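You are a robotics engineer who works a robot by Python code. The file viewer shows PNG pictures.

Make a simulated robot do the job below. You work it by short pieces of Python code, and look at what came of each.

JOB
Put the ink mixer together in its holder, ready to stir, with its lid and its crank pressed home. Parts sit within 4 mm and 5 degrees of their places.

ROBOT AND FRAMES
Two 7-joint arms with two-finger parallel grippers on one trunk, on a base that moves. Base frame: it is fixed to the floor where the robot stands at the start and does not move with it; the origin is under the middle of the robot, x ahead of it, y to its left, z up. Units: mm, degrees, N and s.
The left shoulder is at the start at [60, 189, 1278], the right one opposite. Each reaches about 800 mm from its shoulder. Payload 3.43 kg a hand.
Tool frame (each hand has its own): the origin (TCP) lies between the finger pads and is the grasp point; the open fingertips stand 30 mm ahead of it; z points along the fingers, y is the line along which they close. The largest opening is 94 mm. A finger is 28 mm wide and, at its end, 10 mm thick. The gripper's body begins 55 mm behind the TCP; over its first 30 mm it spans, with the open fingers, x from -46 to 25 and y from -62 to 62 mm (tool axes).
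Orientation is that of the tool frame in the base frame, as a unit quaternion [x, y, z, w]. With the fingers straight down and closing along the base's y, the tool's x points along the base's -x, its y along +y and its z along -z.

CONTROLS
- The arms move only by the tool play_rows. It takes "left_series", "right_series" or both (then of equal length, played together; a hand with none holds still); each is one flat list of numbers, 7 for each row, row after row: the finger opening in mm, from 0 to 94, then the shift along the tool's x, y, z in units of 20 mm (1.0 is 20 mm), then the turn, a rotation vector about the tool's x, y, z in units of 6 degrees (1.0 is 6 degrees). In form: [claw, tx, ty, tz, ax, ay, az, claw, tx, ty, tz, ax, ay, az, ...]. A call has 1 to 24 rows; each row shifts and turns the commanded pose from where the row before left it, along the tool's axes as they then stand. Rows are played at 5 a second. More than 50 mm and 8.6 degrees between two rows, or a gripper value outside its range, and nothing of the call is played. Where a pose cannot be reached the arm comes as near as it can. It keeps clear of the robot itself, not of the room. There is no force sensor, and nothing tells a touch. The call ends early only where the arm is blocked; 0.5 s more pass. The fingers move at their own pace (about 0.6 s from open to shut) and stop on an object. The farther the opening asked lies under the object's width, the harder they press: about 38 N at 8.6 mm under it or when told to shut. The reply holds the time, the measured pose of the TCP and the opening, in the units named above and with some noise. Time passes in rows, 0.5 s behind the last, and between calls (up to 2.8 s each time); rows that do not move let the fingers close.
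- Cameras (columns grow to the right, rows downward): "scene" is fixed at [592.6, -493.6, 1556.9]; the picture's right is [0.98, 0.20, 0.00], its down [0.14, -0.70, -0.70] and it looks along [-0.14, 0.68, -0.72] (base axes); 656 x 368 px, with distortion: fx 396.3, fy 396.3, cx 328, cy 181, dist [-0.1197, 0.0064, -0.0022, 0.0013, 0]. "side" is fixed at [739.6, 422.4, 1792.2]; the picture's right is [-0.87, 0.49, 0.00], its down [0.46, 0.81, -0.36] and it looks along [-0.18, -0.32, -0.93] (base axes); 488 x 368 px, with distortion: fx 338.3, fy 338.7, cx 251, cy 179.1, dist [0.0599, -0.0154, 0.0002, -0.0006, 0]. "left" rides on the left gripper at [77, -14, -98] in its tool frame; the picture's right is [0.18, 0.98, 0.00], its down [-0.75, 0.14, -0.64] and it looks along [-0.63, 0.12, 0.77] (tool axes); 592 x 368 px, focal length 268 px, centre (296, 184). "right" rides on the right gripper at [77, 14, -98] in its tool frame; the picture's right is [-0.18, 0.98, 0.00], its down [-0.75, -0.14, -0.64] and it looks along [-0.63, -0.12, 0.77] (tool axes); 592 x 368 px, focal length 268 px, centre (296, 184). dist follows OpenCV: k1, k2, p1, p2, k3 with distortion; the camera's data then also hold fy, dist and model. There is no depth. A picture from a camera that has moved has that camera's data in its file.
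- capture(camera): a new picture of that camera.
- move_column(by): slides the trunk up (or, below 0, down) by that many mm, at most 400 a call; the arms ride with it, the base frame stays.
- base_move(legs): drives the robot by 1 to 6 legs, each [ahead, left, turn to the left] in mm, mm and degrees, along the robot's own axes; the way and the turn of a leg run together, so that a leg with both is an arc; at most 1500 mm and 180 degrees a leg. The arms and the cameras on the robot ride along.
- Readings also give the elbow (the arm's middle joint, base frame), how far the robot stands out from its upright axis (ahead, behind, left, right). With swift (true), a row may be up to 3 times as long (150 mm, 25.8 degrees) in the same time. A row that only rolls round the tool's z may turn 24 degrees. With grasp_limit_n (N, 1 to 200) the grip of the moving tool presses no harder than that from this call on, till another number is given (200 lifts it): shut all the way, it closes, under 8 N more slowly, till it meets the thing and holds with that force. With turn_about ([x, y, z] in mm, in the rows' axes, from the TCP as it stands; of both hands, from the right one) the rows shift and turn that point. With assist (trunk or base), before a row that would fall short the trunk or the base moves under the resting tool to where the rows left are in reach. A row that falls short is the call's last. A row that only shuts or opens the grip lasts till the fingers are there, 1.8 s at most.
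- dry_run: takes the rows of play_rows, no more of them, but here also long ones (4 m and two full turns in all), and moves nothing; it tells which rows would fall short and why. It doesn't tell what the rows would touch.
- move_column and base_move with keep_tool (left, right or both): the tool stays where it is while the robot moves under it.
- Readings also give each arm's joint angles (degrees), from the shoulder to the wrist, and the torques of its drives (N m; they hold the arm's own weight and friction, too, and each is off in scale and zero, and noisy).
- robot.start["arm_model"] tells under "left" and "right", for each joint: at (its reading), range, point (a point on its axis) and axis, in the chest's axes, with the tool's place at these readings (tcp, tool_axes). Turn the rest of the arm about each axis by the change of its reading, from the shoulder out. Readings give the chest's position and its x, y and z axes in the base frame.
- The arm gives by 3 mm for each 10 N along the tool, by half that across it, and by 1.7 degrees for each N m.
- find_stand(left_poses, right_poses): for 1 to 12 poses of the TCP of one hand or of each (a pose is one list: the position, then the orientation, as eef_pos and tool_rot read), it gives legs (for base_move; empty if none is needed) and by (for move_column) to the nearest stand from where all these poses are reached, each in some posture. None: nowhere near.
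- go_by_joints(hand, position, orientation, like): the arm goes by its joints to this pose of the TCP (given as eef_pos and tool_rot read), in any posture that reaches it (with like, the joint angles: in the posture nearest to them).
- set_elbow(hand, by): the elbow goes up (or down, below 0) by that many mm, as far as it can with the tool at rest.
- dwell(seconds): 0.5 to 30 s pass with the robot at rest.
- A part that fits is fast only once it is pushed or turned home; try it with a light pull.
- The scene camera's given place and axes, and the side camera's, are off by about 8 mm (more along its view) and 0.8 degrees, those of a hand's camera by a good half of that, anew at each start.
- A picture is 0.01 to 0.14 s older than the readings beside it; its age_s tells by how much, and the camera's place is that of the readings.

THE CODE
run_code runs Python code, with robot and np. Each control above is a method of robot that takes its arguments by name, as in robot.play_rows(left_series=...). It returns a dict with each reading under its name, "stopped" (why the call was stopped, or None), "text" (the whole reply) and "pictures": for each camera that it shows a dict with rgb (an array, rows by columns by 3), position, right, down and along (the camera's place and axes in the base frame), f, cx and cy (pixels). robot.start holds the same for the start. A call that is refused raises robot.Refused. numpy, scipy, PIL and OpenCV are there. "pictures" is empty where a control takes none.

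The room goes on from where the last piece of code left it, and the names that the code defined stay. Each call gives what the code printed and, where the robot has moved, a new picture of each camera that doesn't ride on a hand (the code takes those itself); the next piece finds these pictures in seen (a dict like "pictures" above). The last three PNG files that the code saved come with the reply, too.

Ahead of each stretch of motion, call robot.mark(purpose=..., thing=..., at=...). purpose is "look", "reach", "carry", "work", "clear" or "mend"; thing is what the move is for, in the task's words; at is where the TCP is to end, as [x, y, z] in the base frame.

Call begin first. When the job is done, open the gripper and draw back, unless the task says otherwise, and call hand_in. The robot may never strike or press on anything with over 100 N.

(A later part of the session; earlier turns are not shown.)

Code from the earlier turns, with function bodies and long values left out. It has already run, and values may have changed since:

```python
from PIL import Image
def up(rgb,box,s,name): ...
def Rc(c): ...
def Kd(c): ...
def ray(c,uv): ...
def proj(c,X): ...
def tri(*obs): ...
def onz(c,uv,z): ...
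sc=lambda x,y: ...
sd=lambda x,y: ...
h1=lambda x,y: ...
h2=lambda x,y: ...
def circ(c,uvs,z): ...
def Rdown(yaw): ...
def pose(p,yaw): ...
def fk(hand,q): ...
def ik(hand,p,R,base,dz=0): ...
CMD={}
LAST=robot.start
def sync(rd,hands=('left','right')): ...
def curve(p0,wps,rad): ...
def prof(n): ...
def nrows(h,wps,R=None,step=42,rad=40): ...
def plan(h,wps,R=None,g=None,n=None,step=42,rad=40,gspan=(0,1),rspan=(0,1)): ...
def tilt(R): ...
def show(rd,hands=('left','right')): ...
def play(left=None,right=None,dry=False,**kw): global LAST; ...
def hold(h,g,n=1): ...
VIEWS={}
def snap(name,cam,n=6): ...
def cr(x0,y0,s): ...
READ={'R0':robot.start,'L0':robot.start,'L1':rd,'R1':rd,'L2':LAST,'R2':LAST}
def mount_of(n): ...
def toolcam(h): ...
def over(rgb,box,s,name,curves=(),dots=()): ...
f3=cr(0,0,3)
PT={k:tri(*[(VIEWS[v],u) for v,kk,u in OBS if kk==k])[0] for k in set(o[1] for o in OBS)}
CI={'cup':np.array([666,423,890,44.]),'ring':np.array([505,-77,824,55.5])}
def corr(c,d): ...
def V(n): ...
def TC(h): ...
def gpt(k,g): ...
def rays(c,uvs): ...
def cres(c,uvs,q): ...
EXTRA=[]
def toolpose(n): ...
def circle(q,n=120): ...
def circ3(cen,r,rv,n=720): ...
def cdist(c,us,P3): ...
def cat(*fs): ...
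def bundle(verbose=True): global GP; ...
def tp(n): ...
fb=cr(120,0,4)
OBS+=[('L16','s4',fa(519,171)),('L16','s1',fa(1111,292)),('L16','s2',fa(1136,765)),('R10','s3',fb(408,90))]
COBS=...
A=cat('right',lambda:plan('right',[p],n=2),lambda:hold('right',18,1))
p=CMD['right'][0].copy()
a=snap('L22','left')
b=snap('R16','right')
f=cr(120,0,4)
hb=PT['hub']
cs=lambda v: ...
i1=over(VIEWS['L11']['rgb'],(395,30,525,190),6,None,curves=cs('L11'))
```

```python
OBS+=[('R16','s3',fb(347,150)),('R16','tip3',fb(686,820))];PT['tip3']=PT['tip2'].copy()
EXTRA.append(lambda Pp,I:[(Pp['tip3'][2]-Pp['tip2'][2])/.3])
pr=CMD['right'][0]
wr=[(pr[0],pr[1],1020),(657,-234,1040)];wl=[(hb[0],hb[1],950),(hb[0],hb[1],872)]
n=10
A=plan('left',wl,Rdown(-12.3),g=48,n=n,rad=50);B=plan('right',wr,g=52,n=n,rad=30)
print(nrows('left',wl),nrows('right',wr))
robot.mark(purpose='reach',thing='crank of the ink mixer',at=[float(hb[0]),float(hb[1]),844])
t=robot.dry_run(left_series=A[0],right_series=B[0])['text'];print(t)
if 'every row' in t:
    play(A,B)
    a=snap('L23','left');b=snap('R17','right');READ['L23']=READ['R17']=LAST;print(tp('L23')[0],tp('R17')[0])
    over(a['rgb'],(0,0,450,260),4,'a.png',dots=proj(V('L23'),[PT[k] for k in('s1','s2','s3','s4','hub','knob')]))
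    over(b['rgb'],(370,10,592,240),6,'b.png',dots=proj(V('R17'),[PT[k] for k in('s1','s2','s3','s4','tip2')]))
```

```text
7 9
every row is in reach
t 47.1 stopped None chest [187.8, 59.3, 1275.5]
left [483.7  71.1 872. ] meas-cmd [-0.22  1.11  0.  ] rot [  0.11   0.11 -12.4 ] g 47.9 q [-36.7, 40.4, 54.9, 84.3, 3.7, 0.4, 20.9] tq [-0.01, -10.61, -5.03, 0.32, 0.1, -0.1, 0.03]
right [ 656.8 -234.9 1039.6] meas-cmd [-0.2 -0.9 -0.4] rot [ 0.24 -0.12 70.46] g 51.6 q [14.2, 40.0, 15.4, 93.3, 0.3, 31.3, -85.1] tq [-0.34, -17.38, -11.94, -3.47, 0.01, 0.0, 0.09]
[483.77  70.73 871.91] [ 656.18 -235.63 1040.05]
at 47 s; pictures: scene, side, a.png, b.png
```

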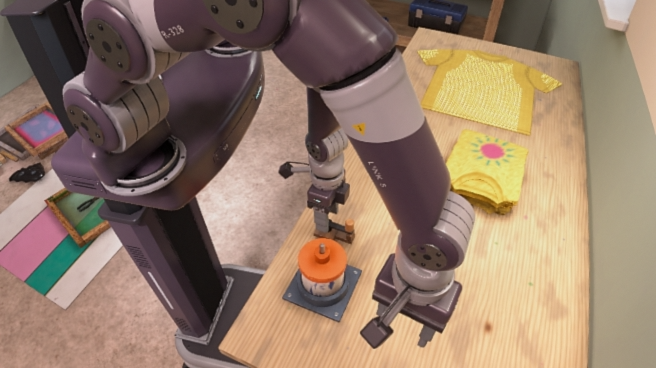

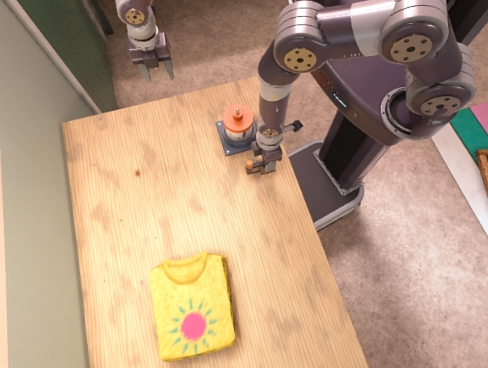

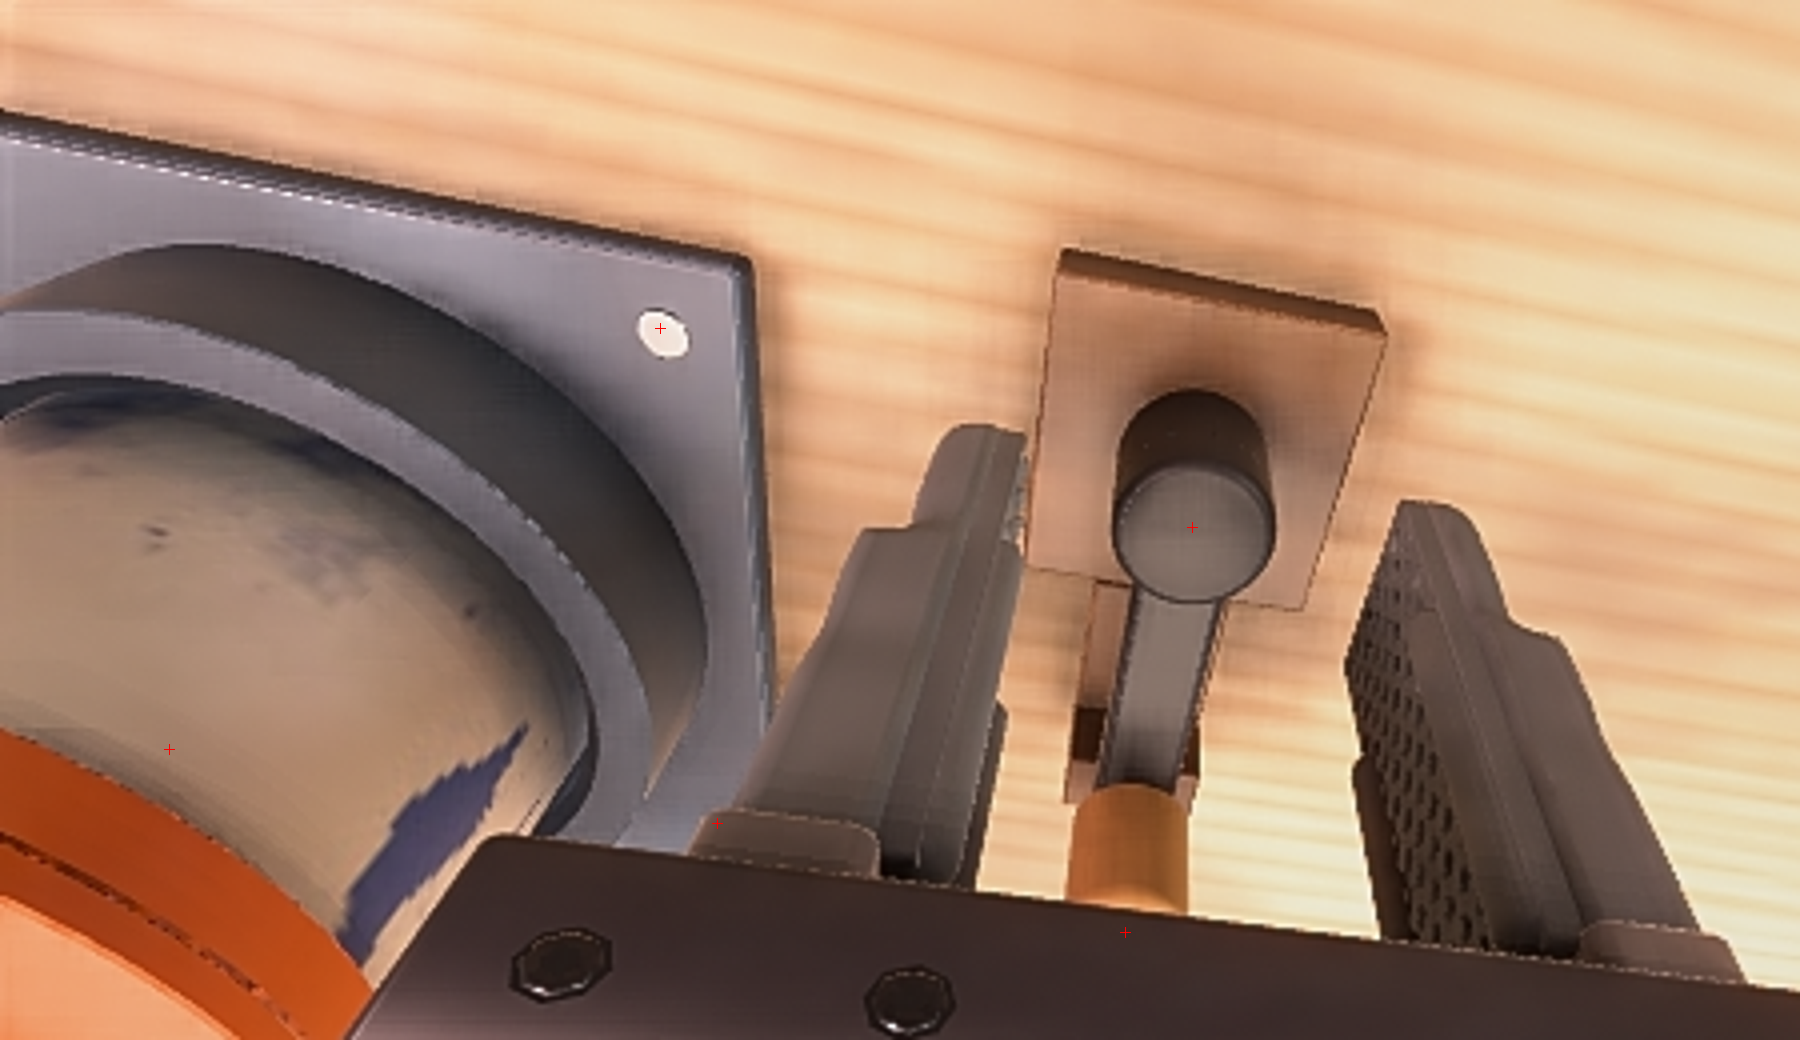

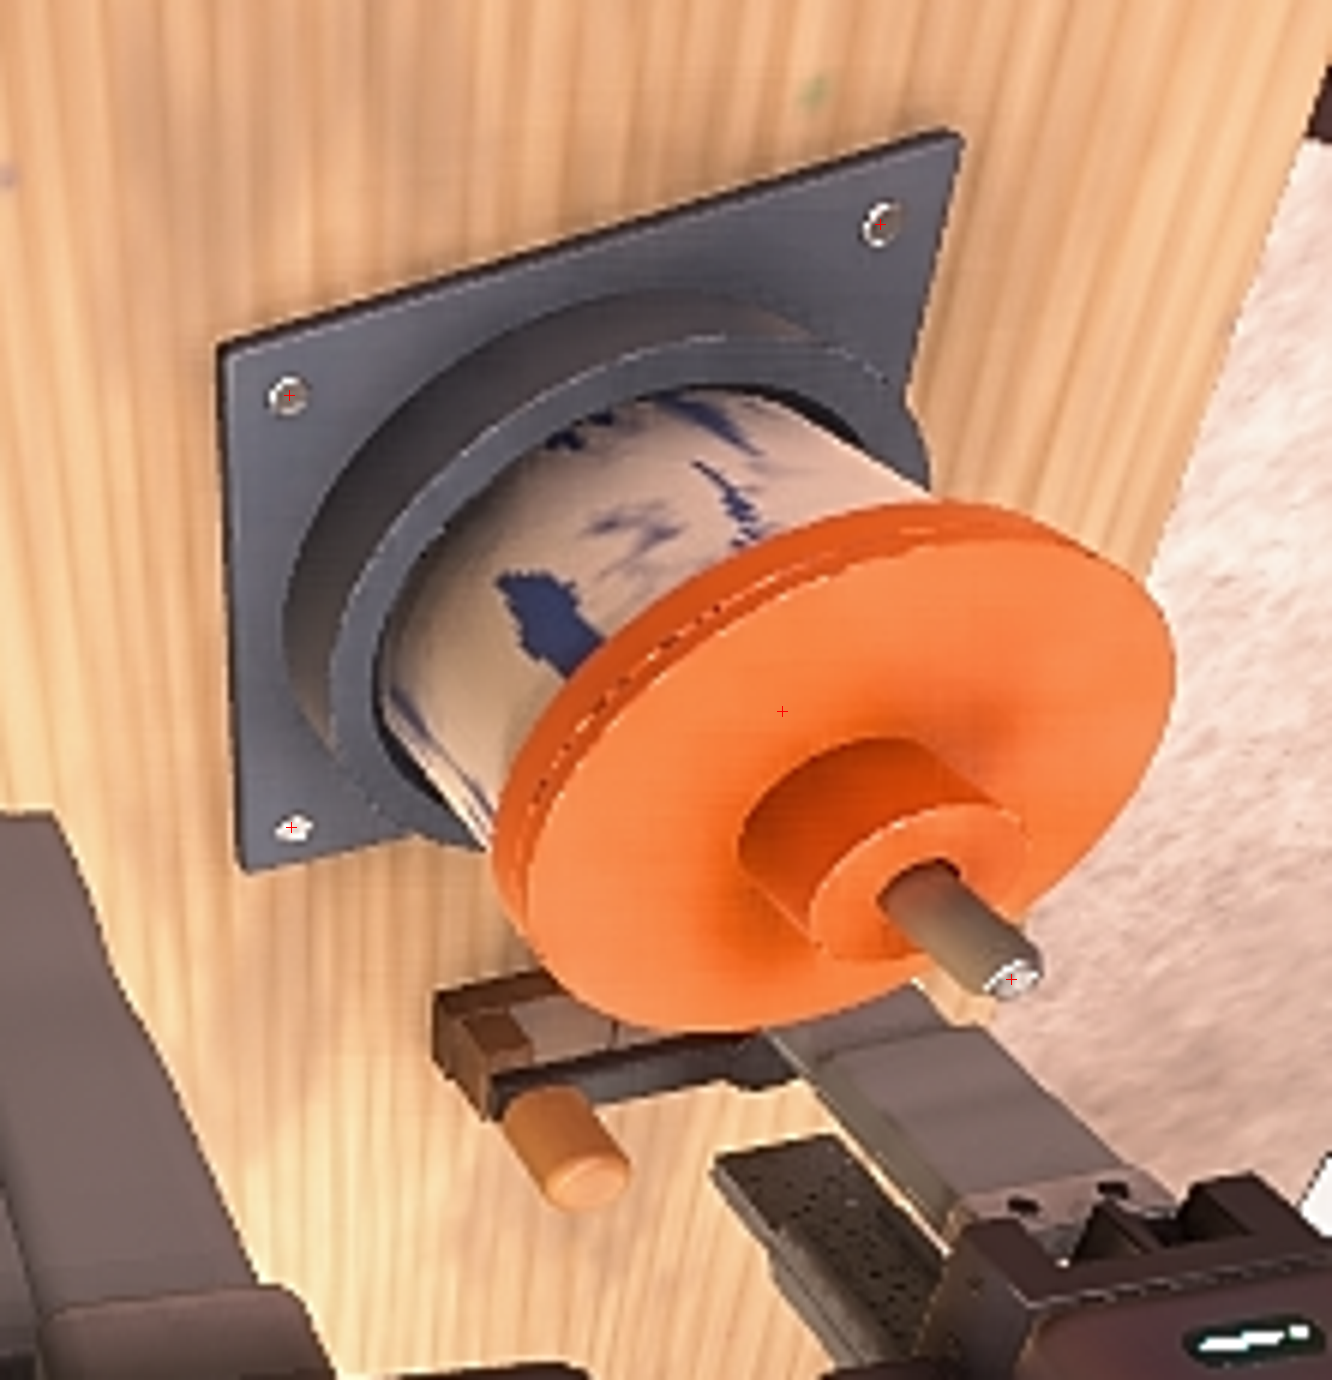

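```python
f=cr(0,0,4);fc=cr(370,10,6)
OBS+=[('L23','s1',f(663,333)),('L23','hub',f(1194,532)),('R17','s3',fc(289,396)),('R17','s4',fc(883,224)),('R17','s2',fc(294,828)),('R17','tip3',fc(1012,978)),('R17','knob',fc(588,1182))]
COBS+=[('R17','lid4',[fc(*u) for u in [(980,538),(850,568),(700,648),(580,765),(528,900),(560,985),(640,1025),(720,1032),(850,1003),(1060,885),(1150,770),(1176,680),(1150,595)]]),
       ('R16','lid4',[fb(*u) for u in [(343,520),(357,620),(357,440),(1042,520),(1025,445),(600,822),(780,824),(690,229),(560,256),(830,256)]])]
CI['lid4']=np.array([503.3,-73.2,905,46.9]);EXTRA.append(lambda Pp,I:[(I['lid4'][3]-I['lid'][3])/.1])
bundle(False)
print(PT['tip3'],CI['lid4'],CI['ring'],PT['hub'],tp('L23')[0])
d=PT['hub'][:2]-tp('L23')[0][:2];print(d)
p=np.r_[CMD['left'][0][:2]+d,843]
play(plan('left',[p],step=12))
a=snap('L24','left');READ['L24']=LAST;print(tp('L24')[0])
if abs(LAST['left_eef_pos'][2]-843)<3 and np.abs(np.array(LAST['left_eef_pos'][:2])-PT['hub'][:2]).max()<2.5:
    play(hold('left',8,2))
b=snap('L25','left');READ['L25']=LAST;print(tp('L25')[0])
i1=over(a['rgb'],(220,60,380,240),5,None,dots=proj(V('L24'),[PT['hub']]));i2=over(b['rgb'],(220,60,380,240),5,None,dots=proj(V('L25'),[PT['hub']]))
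Image.fromarray(np.hstack([i1,i2])).save('a.png')
```

```text
[503.53 -73.19 948.84] [503.27 -73.45 905.69  46.86] [503.1  -72.45 834.49  54.83] [483.97  70.07 834.12] [483.21  70.58 871.71]
[ 0.76 -0.51]
t 48.3 stopped None chest [187.9, 59.2, 1275.5]
left [484.7  71.2 841.2] meas-cmd [ 0.02  1.71 -1.8 ] rot [  0.11   0.11 -12.4 ] g 47.9 q [-36.7, 45.8, 56.6, 77.7, 3.7, -0.1, 20.8] tq [-0.39, -11.07, -4.66, 0.43, 0.14, -0.12, 0.07]
[484.1   70.99 842.67]
t 49.0 stopped None chest [187.8, 59.2, 1275.4]
left [484.4  71.1 841.5] meas-cmd [-0.28  1.61 -1.5 ] rot [  0.11   0.11 -12.4 ] g 22.9 q [-36.7, 45.7, 56.6, 77.7, 3.7, 0.0, 20.9] tq [-0.05, -10.89, -4.8, 0.24, 0.08, -0.01, 0.01]
[483.81  70.85 842.99]
at 49 s; pictures: scene, side, a.png
```

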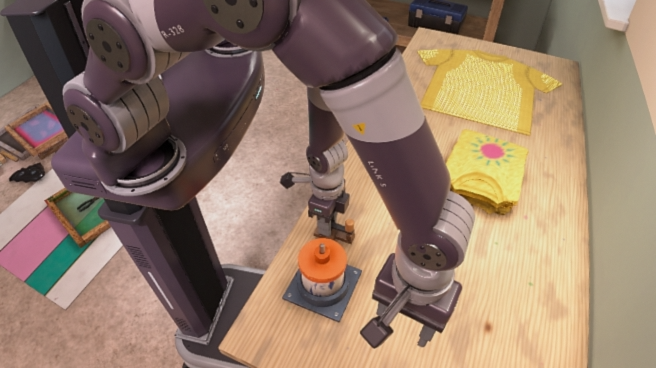

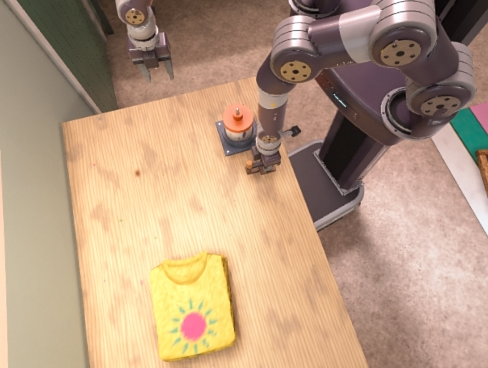

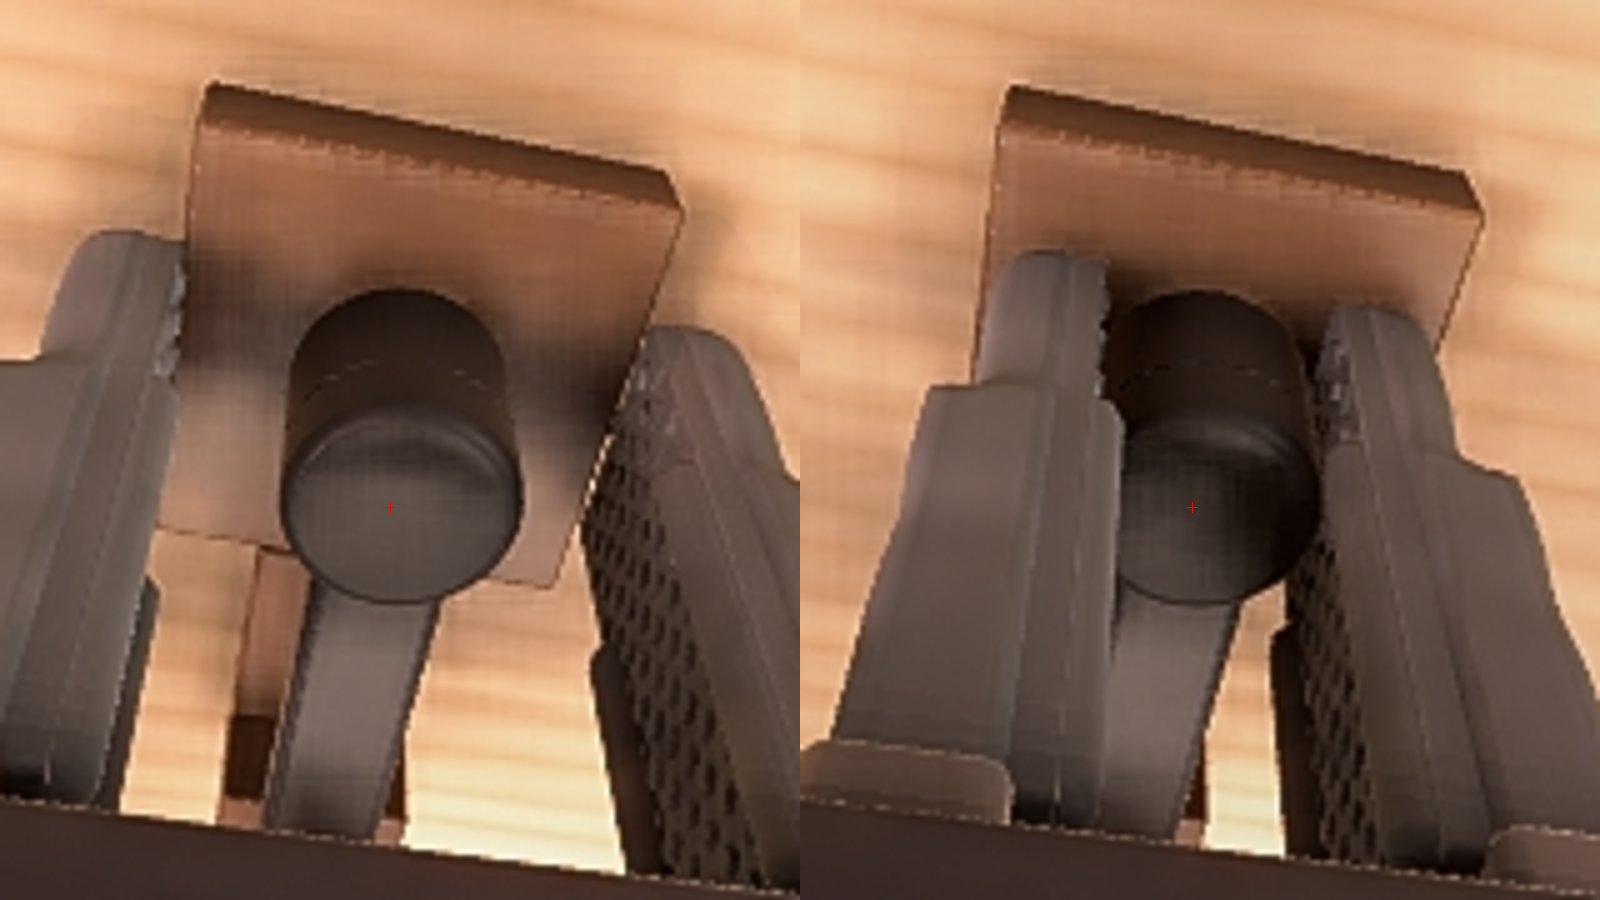

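```python
t3=PT['tip3']
robot.mark(purpose='carry',thing='crank onto the shaft',at=[float(t3[0]),float(t3[1]),965])
p=CMD['left'][0]+[0,0,45]
play(plan('left',[p],step=14))
b=snap('L26','left');READ['L26']=LAST;print(tp('L26')[0])
over(b['rgb'],(140,20,440,240),5,'a.png');
```

```text
t 50.7 stopped None chest [188.0, 58.6, 1272.7]
left [484.1  69.5 888. ] meas-cmd [-0.58  0.01  0.  ] rot [  0.11   0.23 -12.4 ] g 22.9 q [-36.8, 32.1, 62.5, 80.8, 0.0, 4.6, 24.6] tq [-0.08, -9.98, -5.53, -0.33, 0.0, -0.06, 0.07]
[482.69  70.22 887.68]
at 51 s; pictures: scene, side, a.png
```

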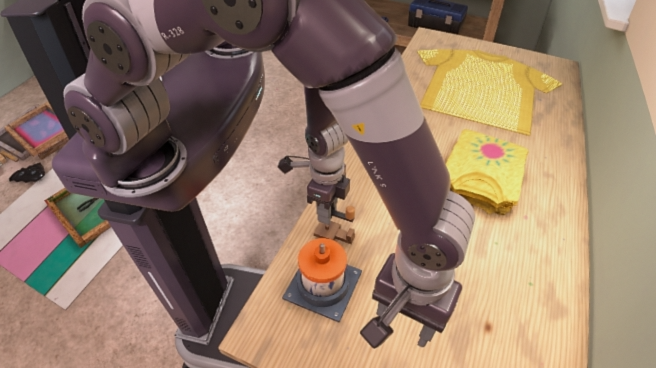

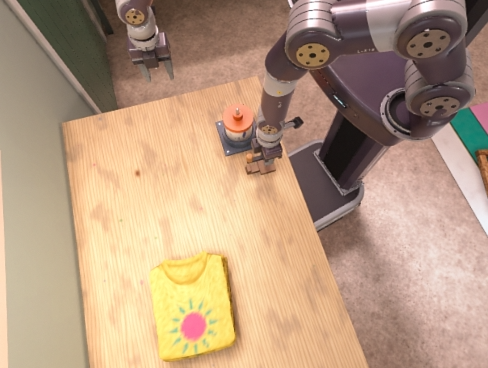

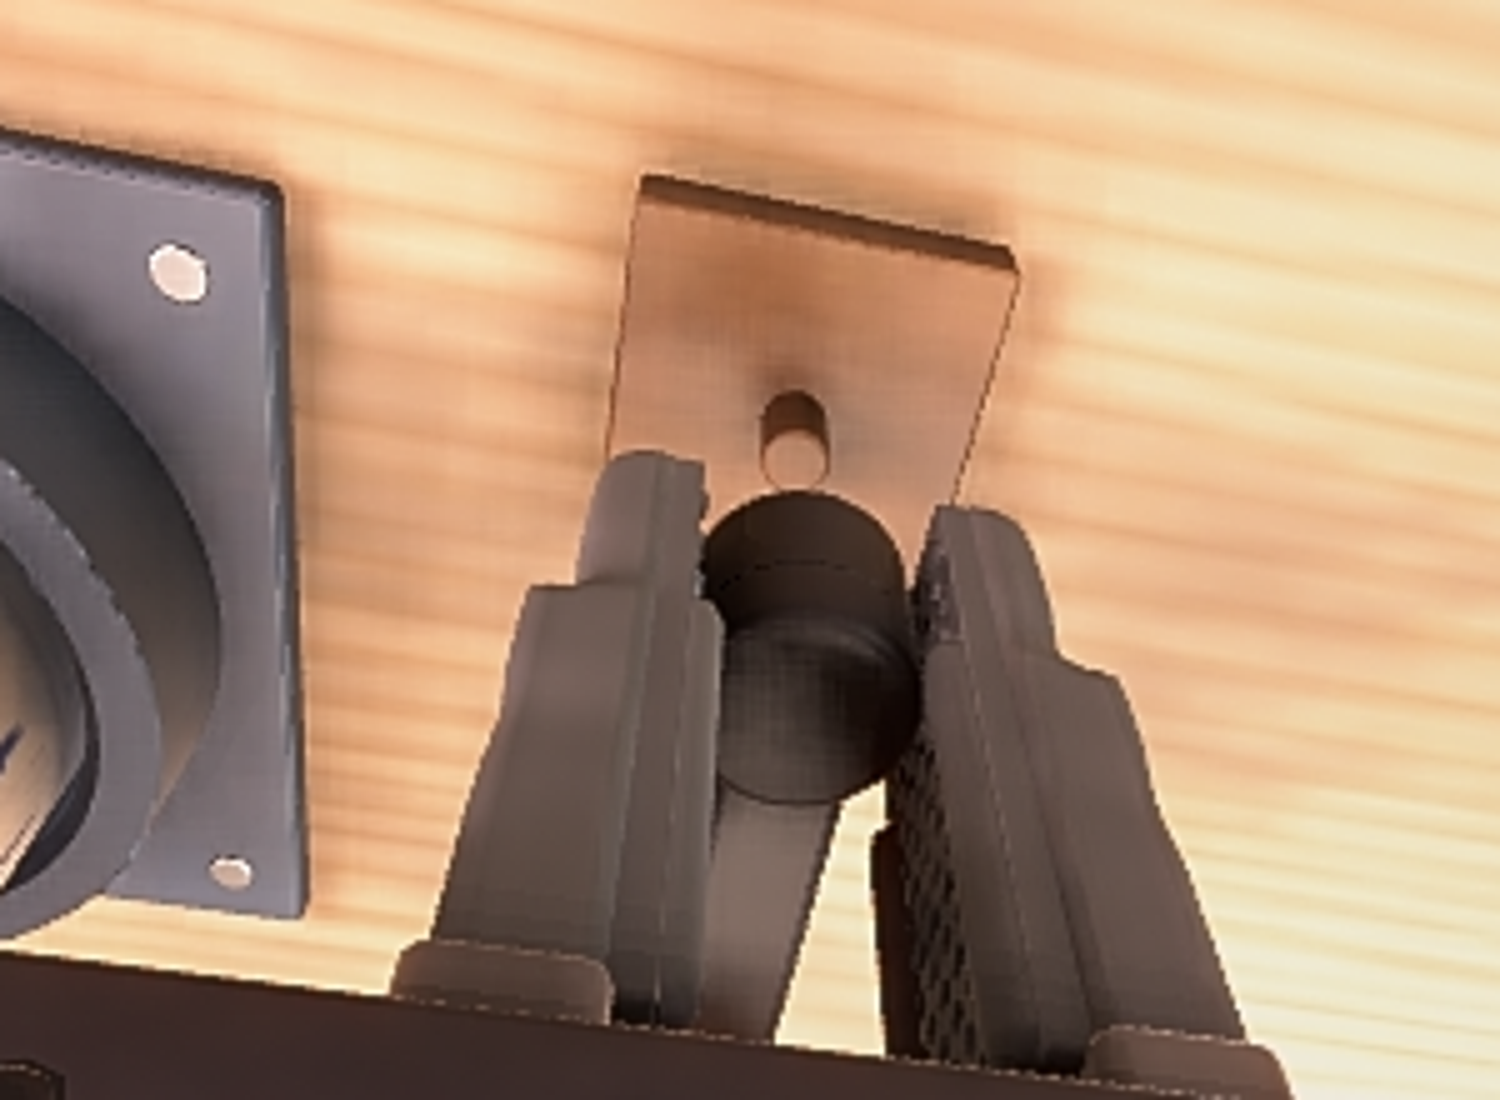

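```python
f=cr(220,60,5)
o,v=ray(TC('left'),f(402,511));HUB=o+v*(8.3-o[2])/v[2];print('hub in tool',HUB)
tg=np.r_[(t3-Rdown(-12.3).apply(HUB))[:2]+[0,-1.0],1011];print(tg)
p=CMD['left'][0]
A=plan('left',[(p[0],p[1],1030),(tg[0],tg[1],1030),tg],rad=45,step=36)
t=robot.dry_run(left_series=A[0])['text'];print(t)
if 'every row' in t:
    play(A)
    a=snap('L27','left');b=snap('R18','right');READ['L27']=READ['R18']=LAST;print(tp('L27')[0])
    over(a['rgb'],(180,0,420,230),6,'a.png',dots=proj(V('L27'),[PT[k] for k in('s1','s2','s3','s4','tip3')]))
    over(b['rgb'],(370,10,592,260),6,'b.png',dots=proj(V('R18'),[PT[k] for k in('s1','s2','s3','s4','tip3')]))
```

```text
hub in tool [-0.18  0.24  8.3 ]
[ 503.3   -74.39 1011.  ]
every row is in reach
t 53.0 stopped None chest [188.1, 58.3, 1272.7]
left [ 504.   -73.3 1012.4] meas-cmd [0.7  1.09 1.4 ] rot [  0.11   0.11 -12.4 ] g 22.9 q [-51.3, 28.5, 43.8, 75.5, 0.0, 32.2, 39.2] tq [-0.32, -12.47, -6.9, -1.52, 0.13, -0.14, 0.04]
[ 503.45  -74.47 1012.03]
at 53 s; pictures: scene, side, a.png, b.png
```

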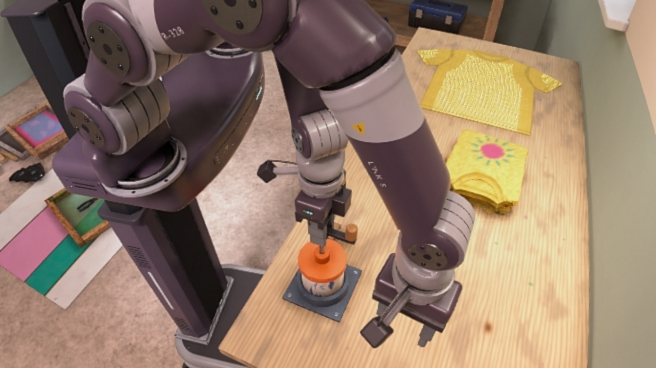

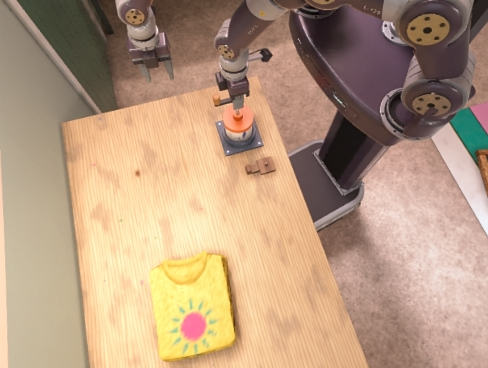

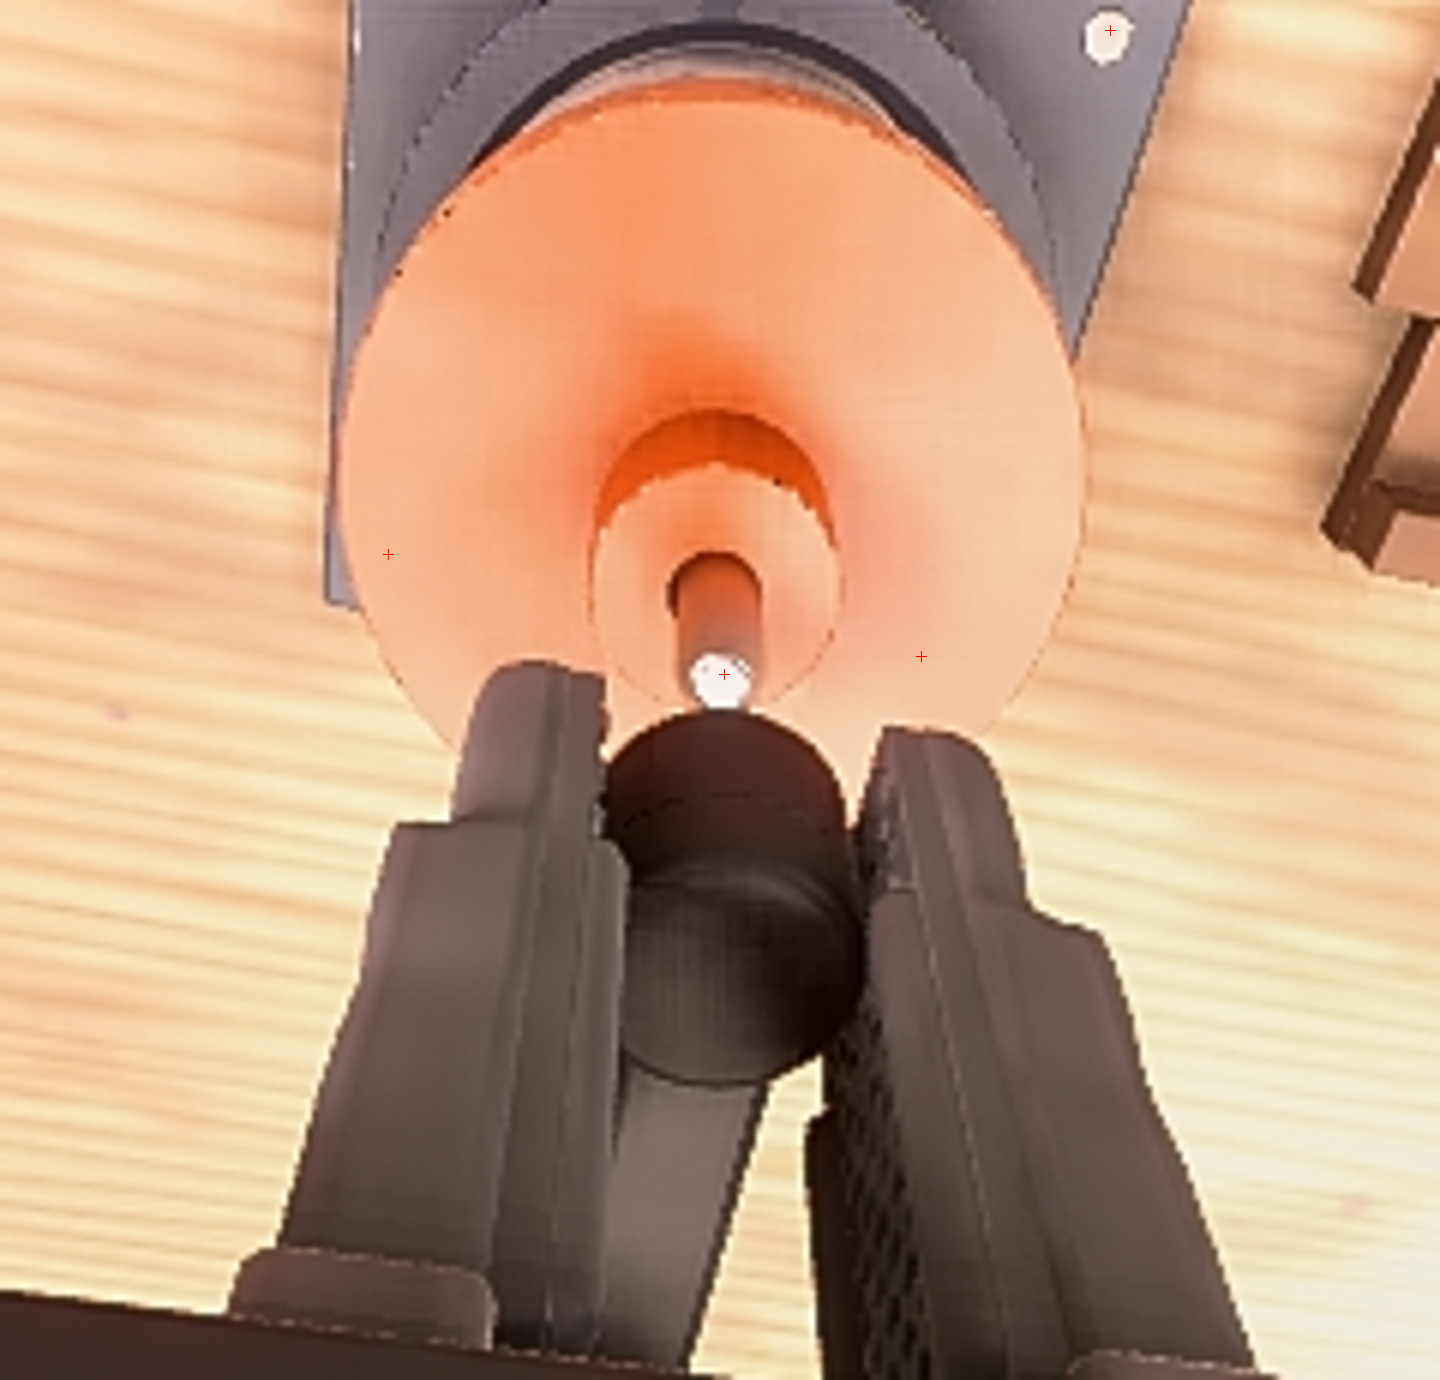

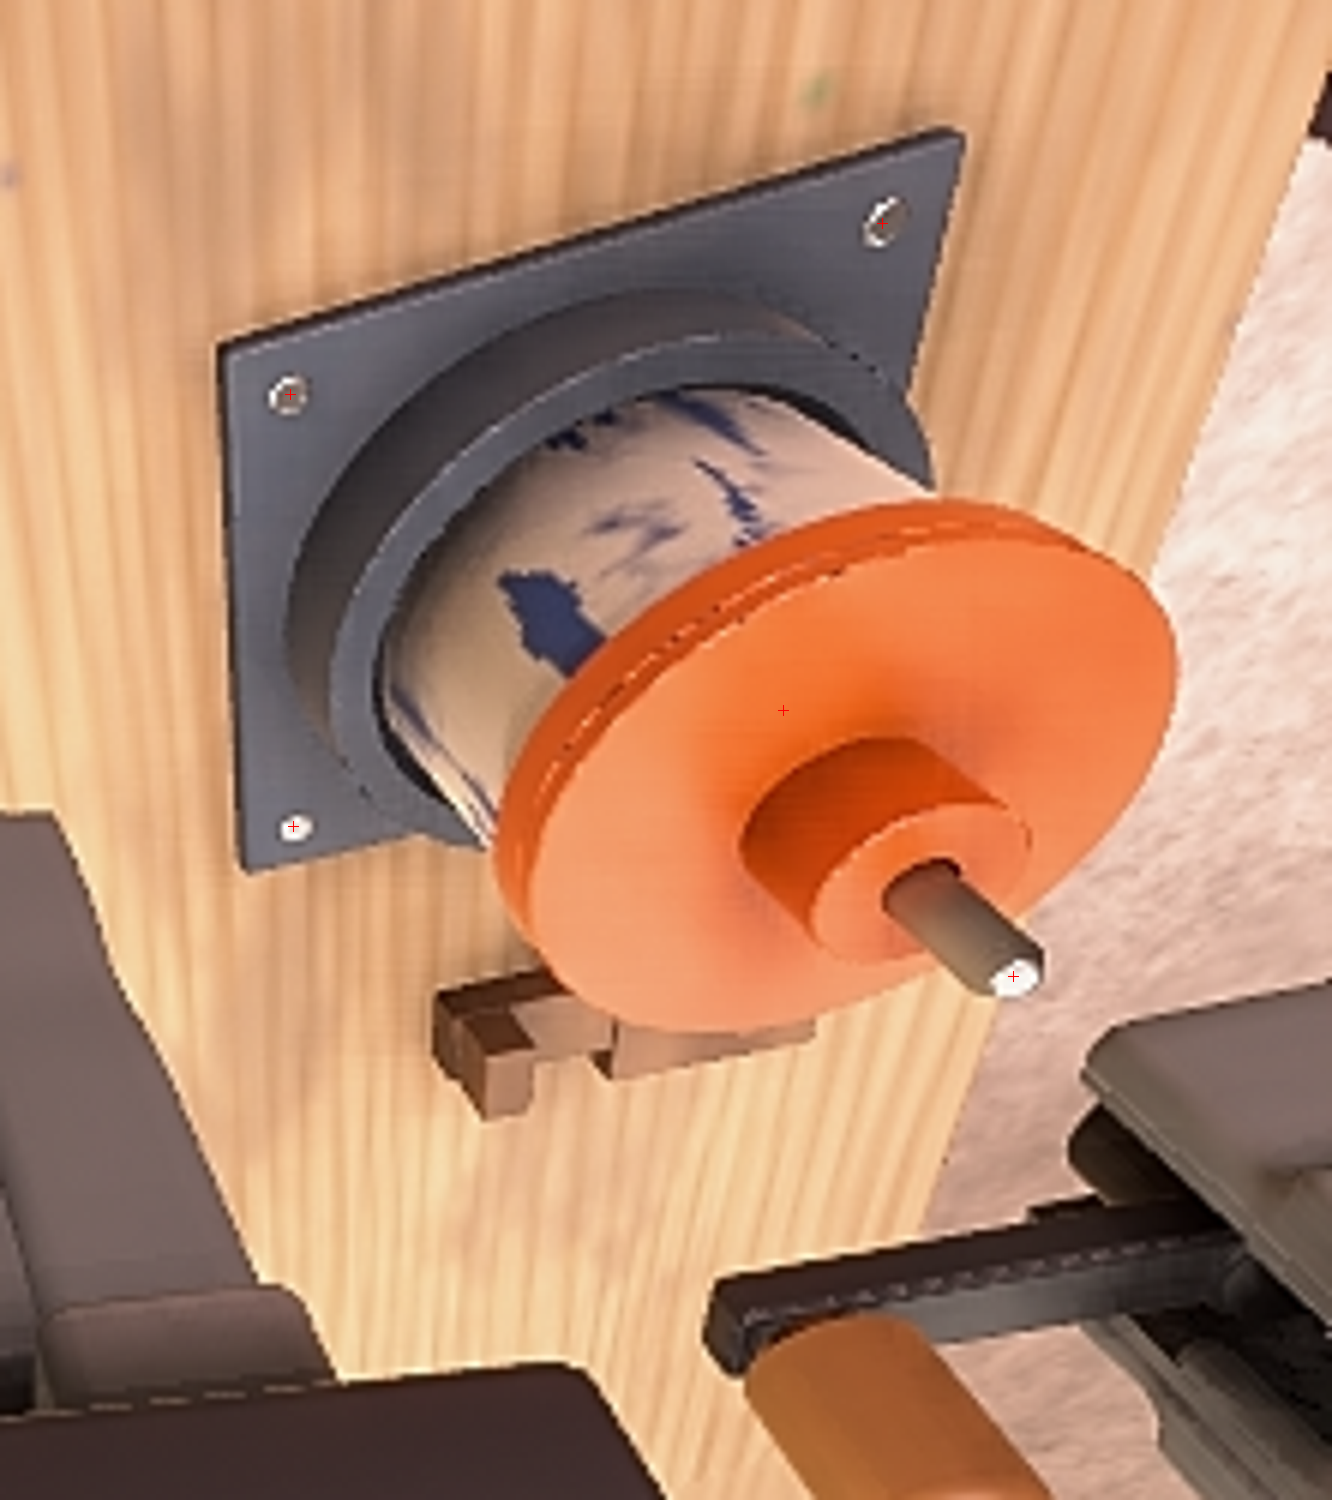

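```python
fd=cr(180,0,6)
OBS+=[('L27','s1',fd(1107,38)),('L27','tip3',fd(720,682))]
lidpts=[fd(*u) for u in [(338,480),(355,600),(400,685),(455,752),(370,330),(450,205),(570,125),(720,98),(880,135),(1000,230),(1070,355),(1088,480),(1065,605),(1000,722)]]
COBS+=[('L27','lid4',lidpts)]
bundle(False);p,R=tp('L27');print(p,(R*Rdown(-12.3).inv()).as_rotvec(degrees=True),PT['tip3'],CI['lid4'])
hbot=p+R.apply([HUB[0],HUB[1],34.3]);d=(PT['tip3']-hbot)[:2];print('hub bottom',hbot,'needed',d)
d=d*.7
tg=np.r_[CMD['left'][0][:2]+d,986]
play(plan('left',[tg],step=10))
a=snap('L28','left');b=snap('R19','right');READ['L28']=READ['R19']=LAST;print(tp('L28')[0])
over(a['rgb'],(180,0,420,230),6,'a.png',curves=[proj(V('L28'),circle(CI['lid4']))],dots=proj(V('L28'),[PT[k] for k in('s1','s2','s3','s4','tip3')]))
over(b['rgb'],(370,10,592,260),6,'b.png',dots=proj(V('R19'),[PT[k] for k in('s1','s2','s3','s4','tip3')]));
```

```text
[ 502.95  -74.07 1011.35] [ 0.05  0.12 -0.07] [503.49 -73.23 948.96] [503.22 -73.47 905.83  46.94]
hub bottom [503.11 -73.85 977.05] needed [0.38 0.62]
t 54.3 stopped None chest [187.9, 58.2, 1272.7]
left [501.9 -73.6 985.7] meas-cmd [-1.67  0.36 -0.3 ] rot [  0.11   0.23 -12.4 ] g 22.9 q [-51.2, 32.1, 44.7, 73.7, 0.0, 29.6, 39.0] tq [-0.53, -12.51, -7.02, -1.49, 0.05, -0.21, 0.04]
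[503.75 -73.3  986.53]
at 54 s; pictures: scene, side, a.png, b.png
```

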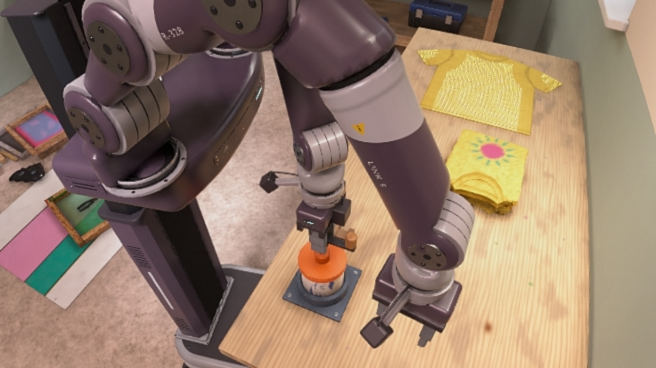

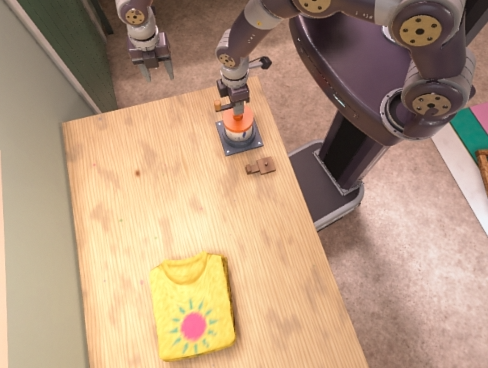

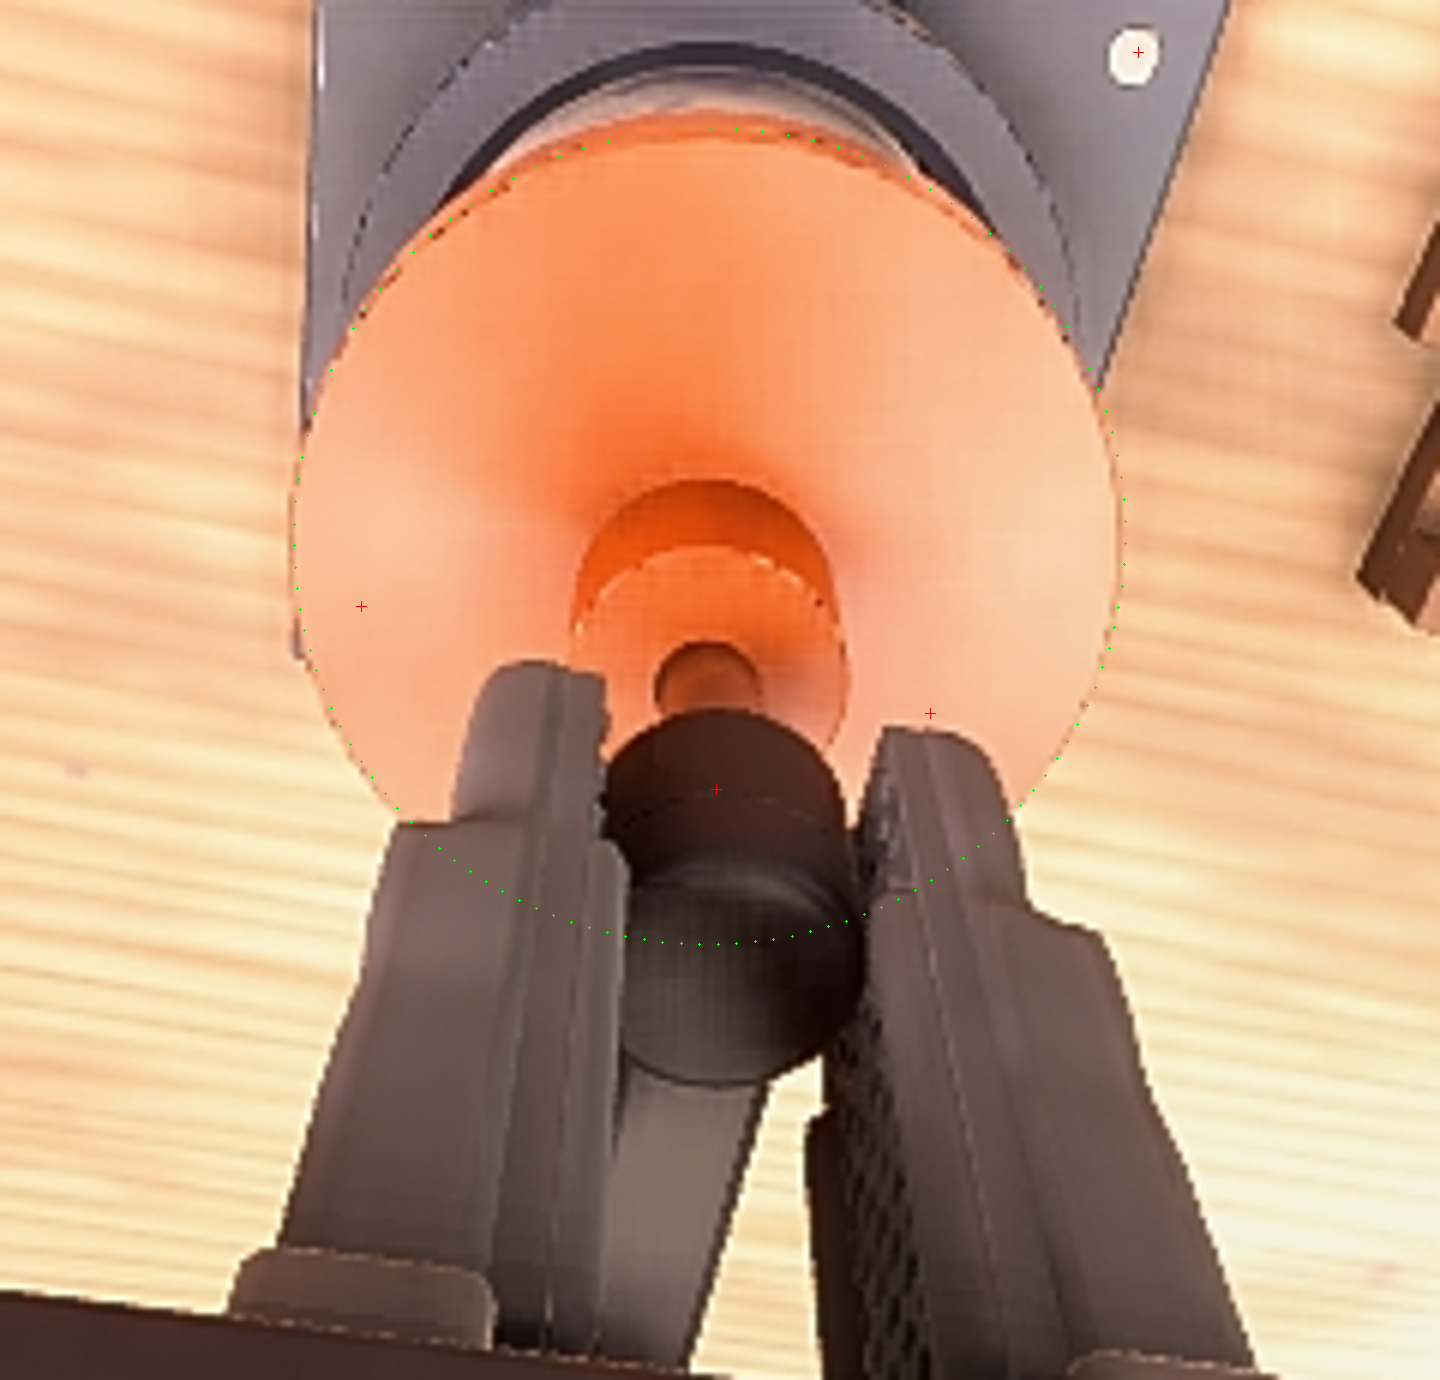

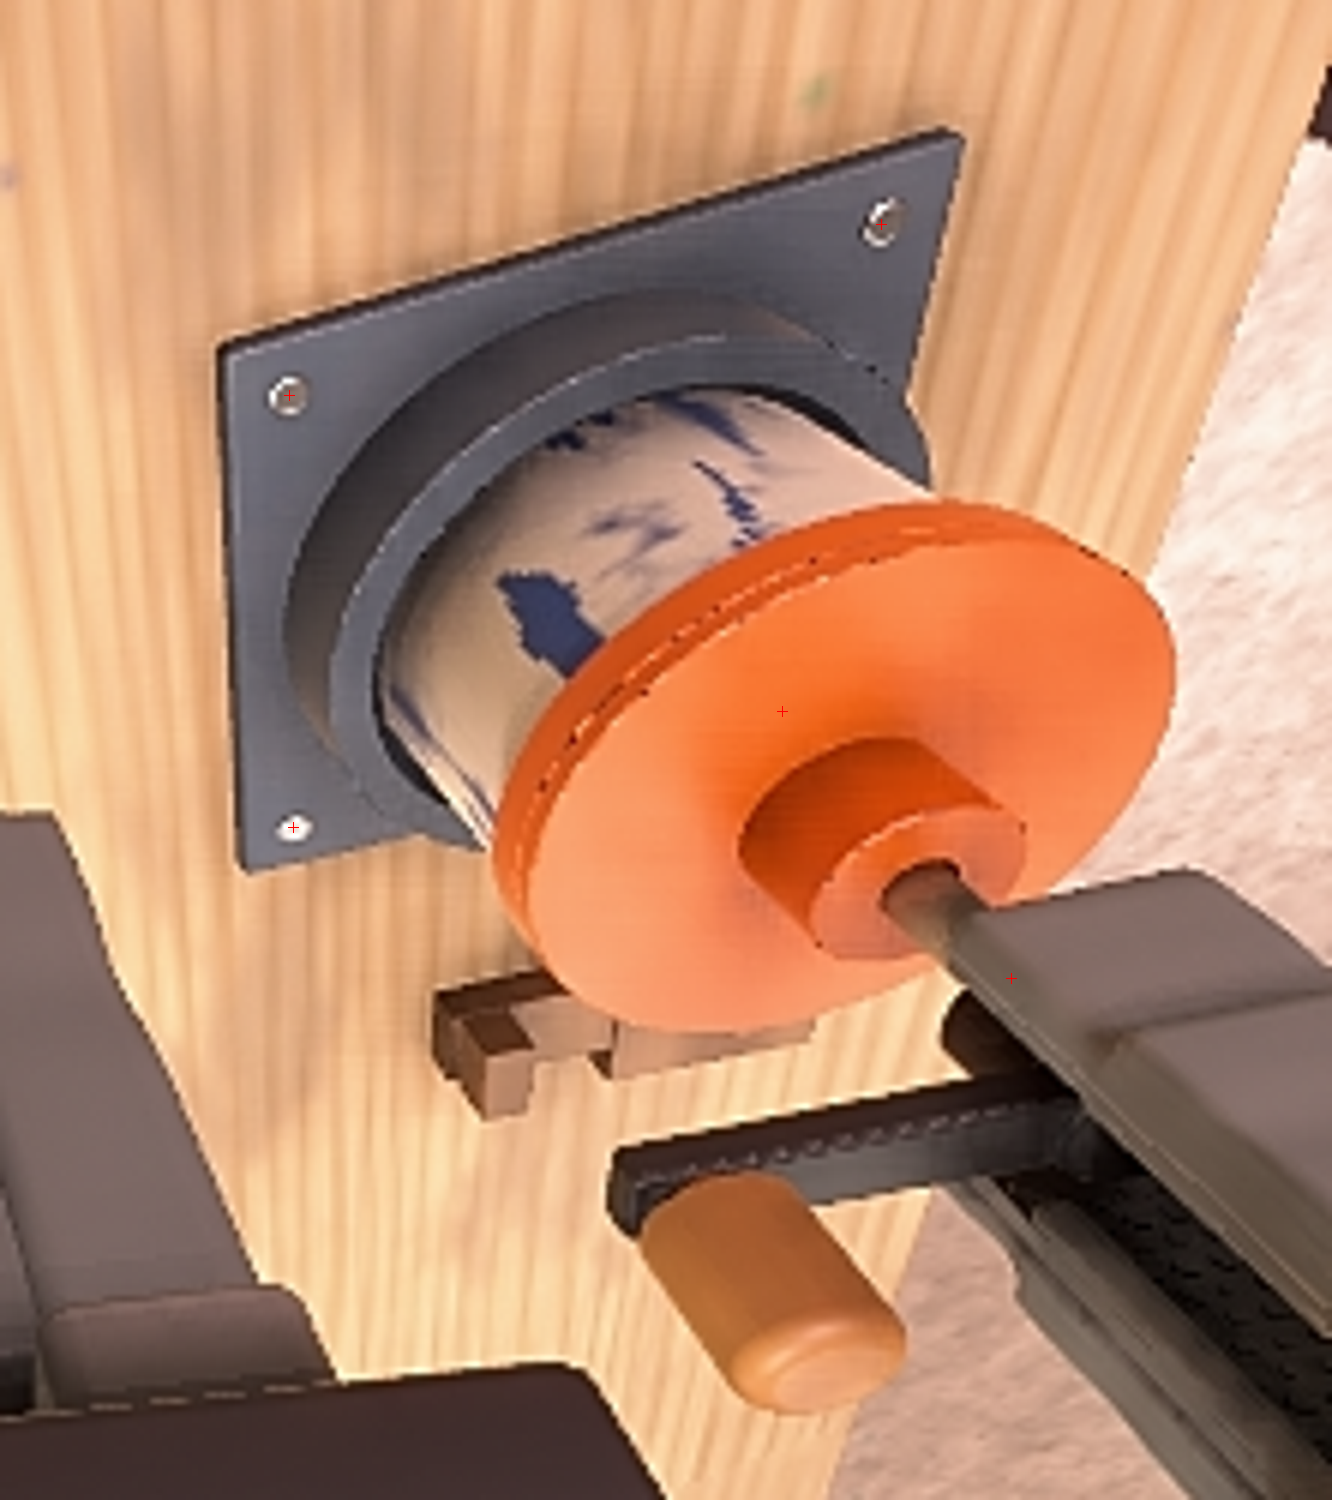

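```python
p=CMD['left'][0]+[0,-0.2,-10]
play(plan('left',[p],step=3.5))
a=snap('L29','left');b=snap('R20','right');READ['L29']=READ['R20']=LAST;print(tp('L29')[0])
i1=over(a['rgb'],(220,50,380,230),5,None);i2=over(b['rgb'],(432,70,592,250),5,None)
Image.fromarray(np.hstack([i1,i2])).save('a.png')
```

```text
t 55.4 stopped None chest [187.9, 58.2, 1272.7]
left [502.7 -72.9 975.3] meas-cmd [-0.87  1.26 -0.7 ] rot [  0.11   0.11 -12.4 ] g 22.9 q [-51.3, 33.9, 44.9, 72.7, 0.0, 28.6, 39.2] tq [-0.07, -12.85, -7.01, -1.44, 0.11, -0.2, -0.03]
[503.65 -75.66 974.11]
at 55 s; pictures: scene, side, a.png
```

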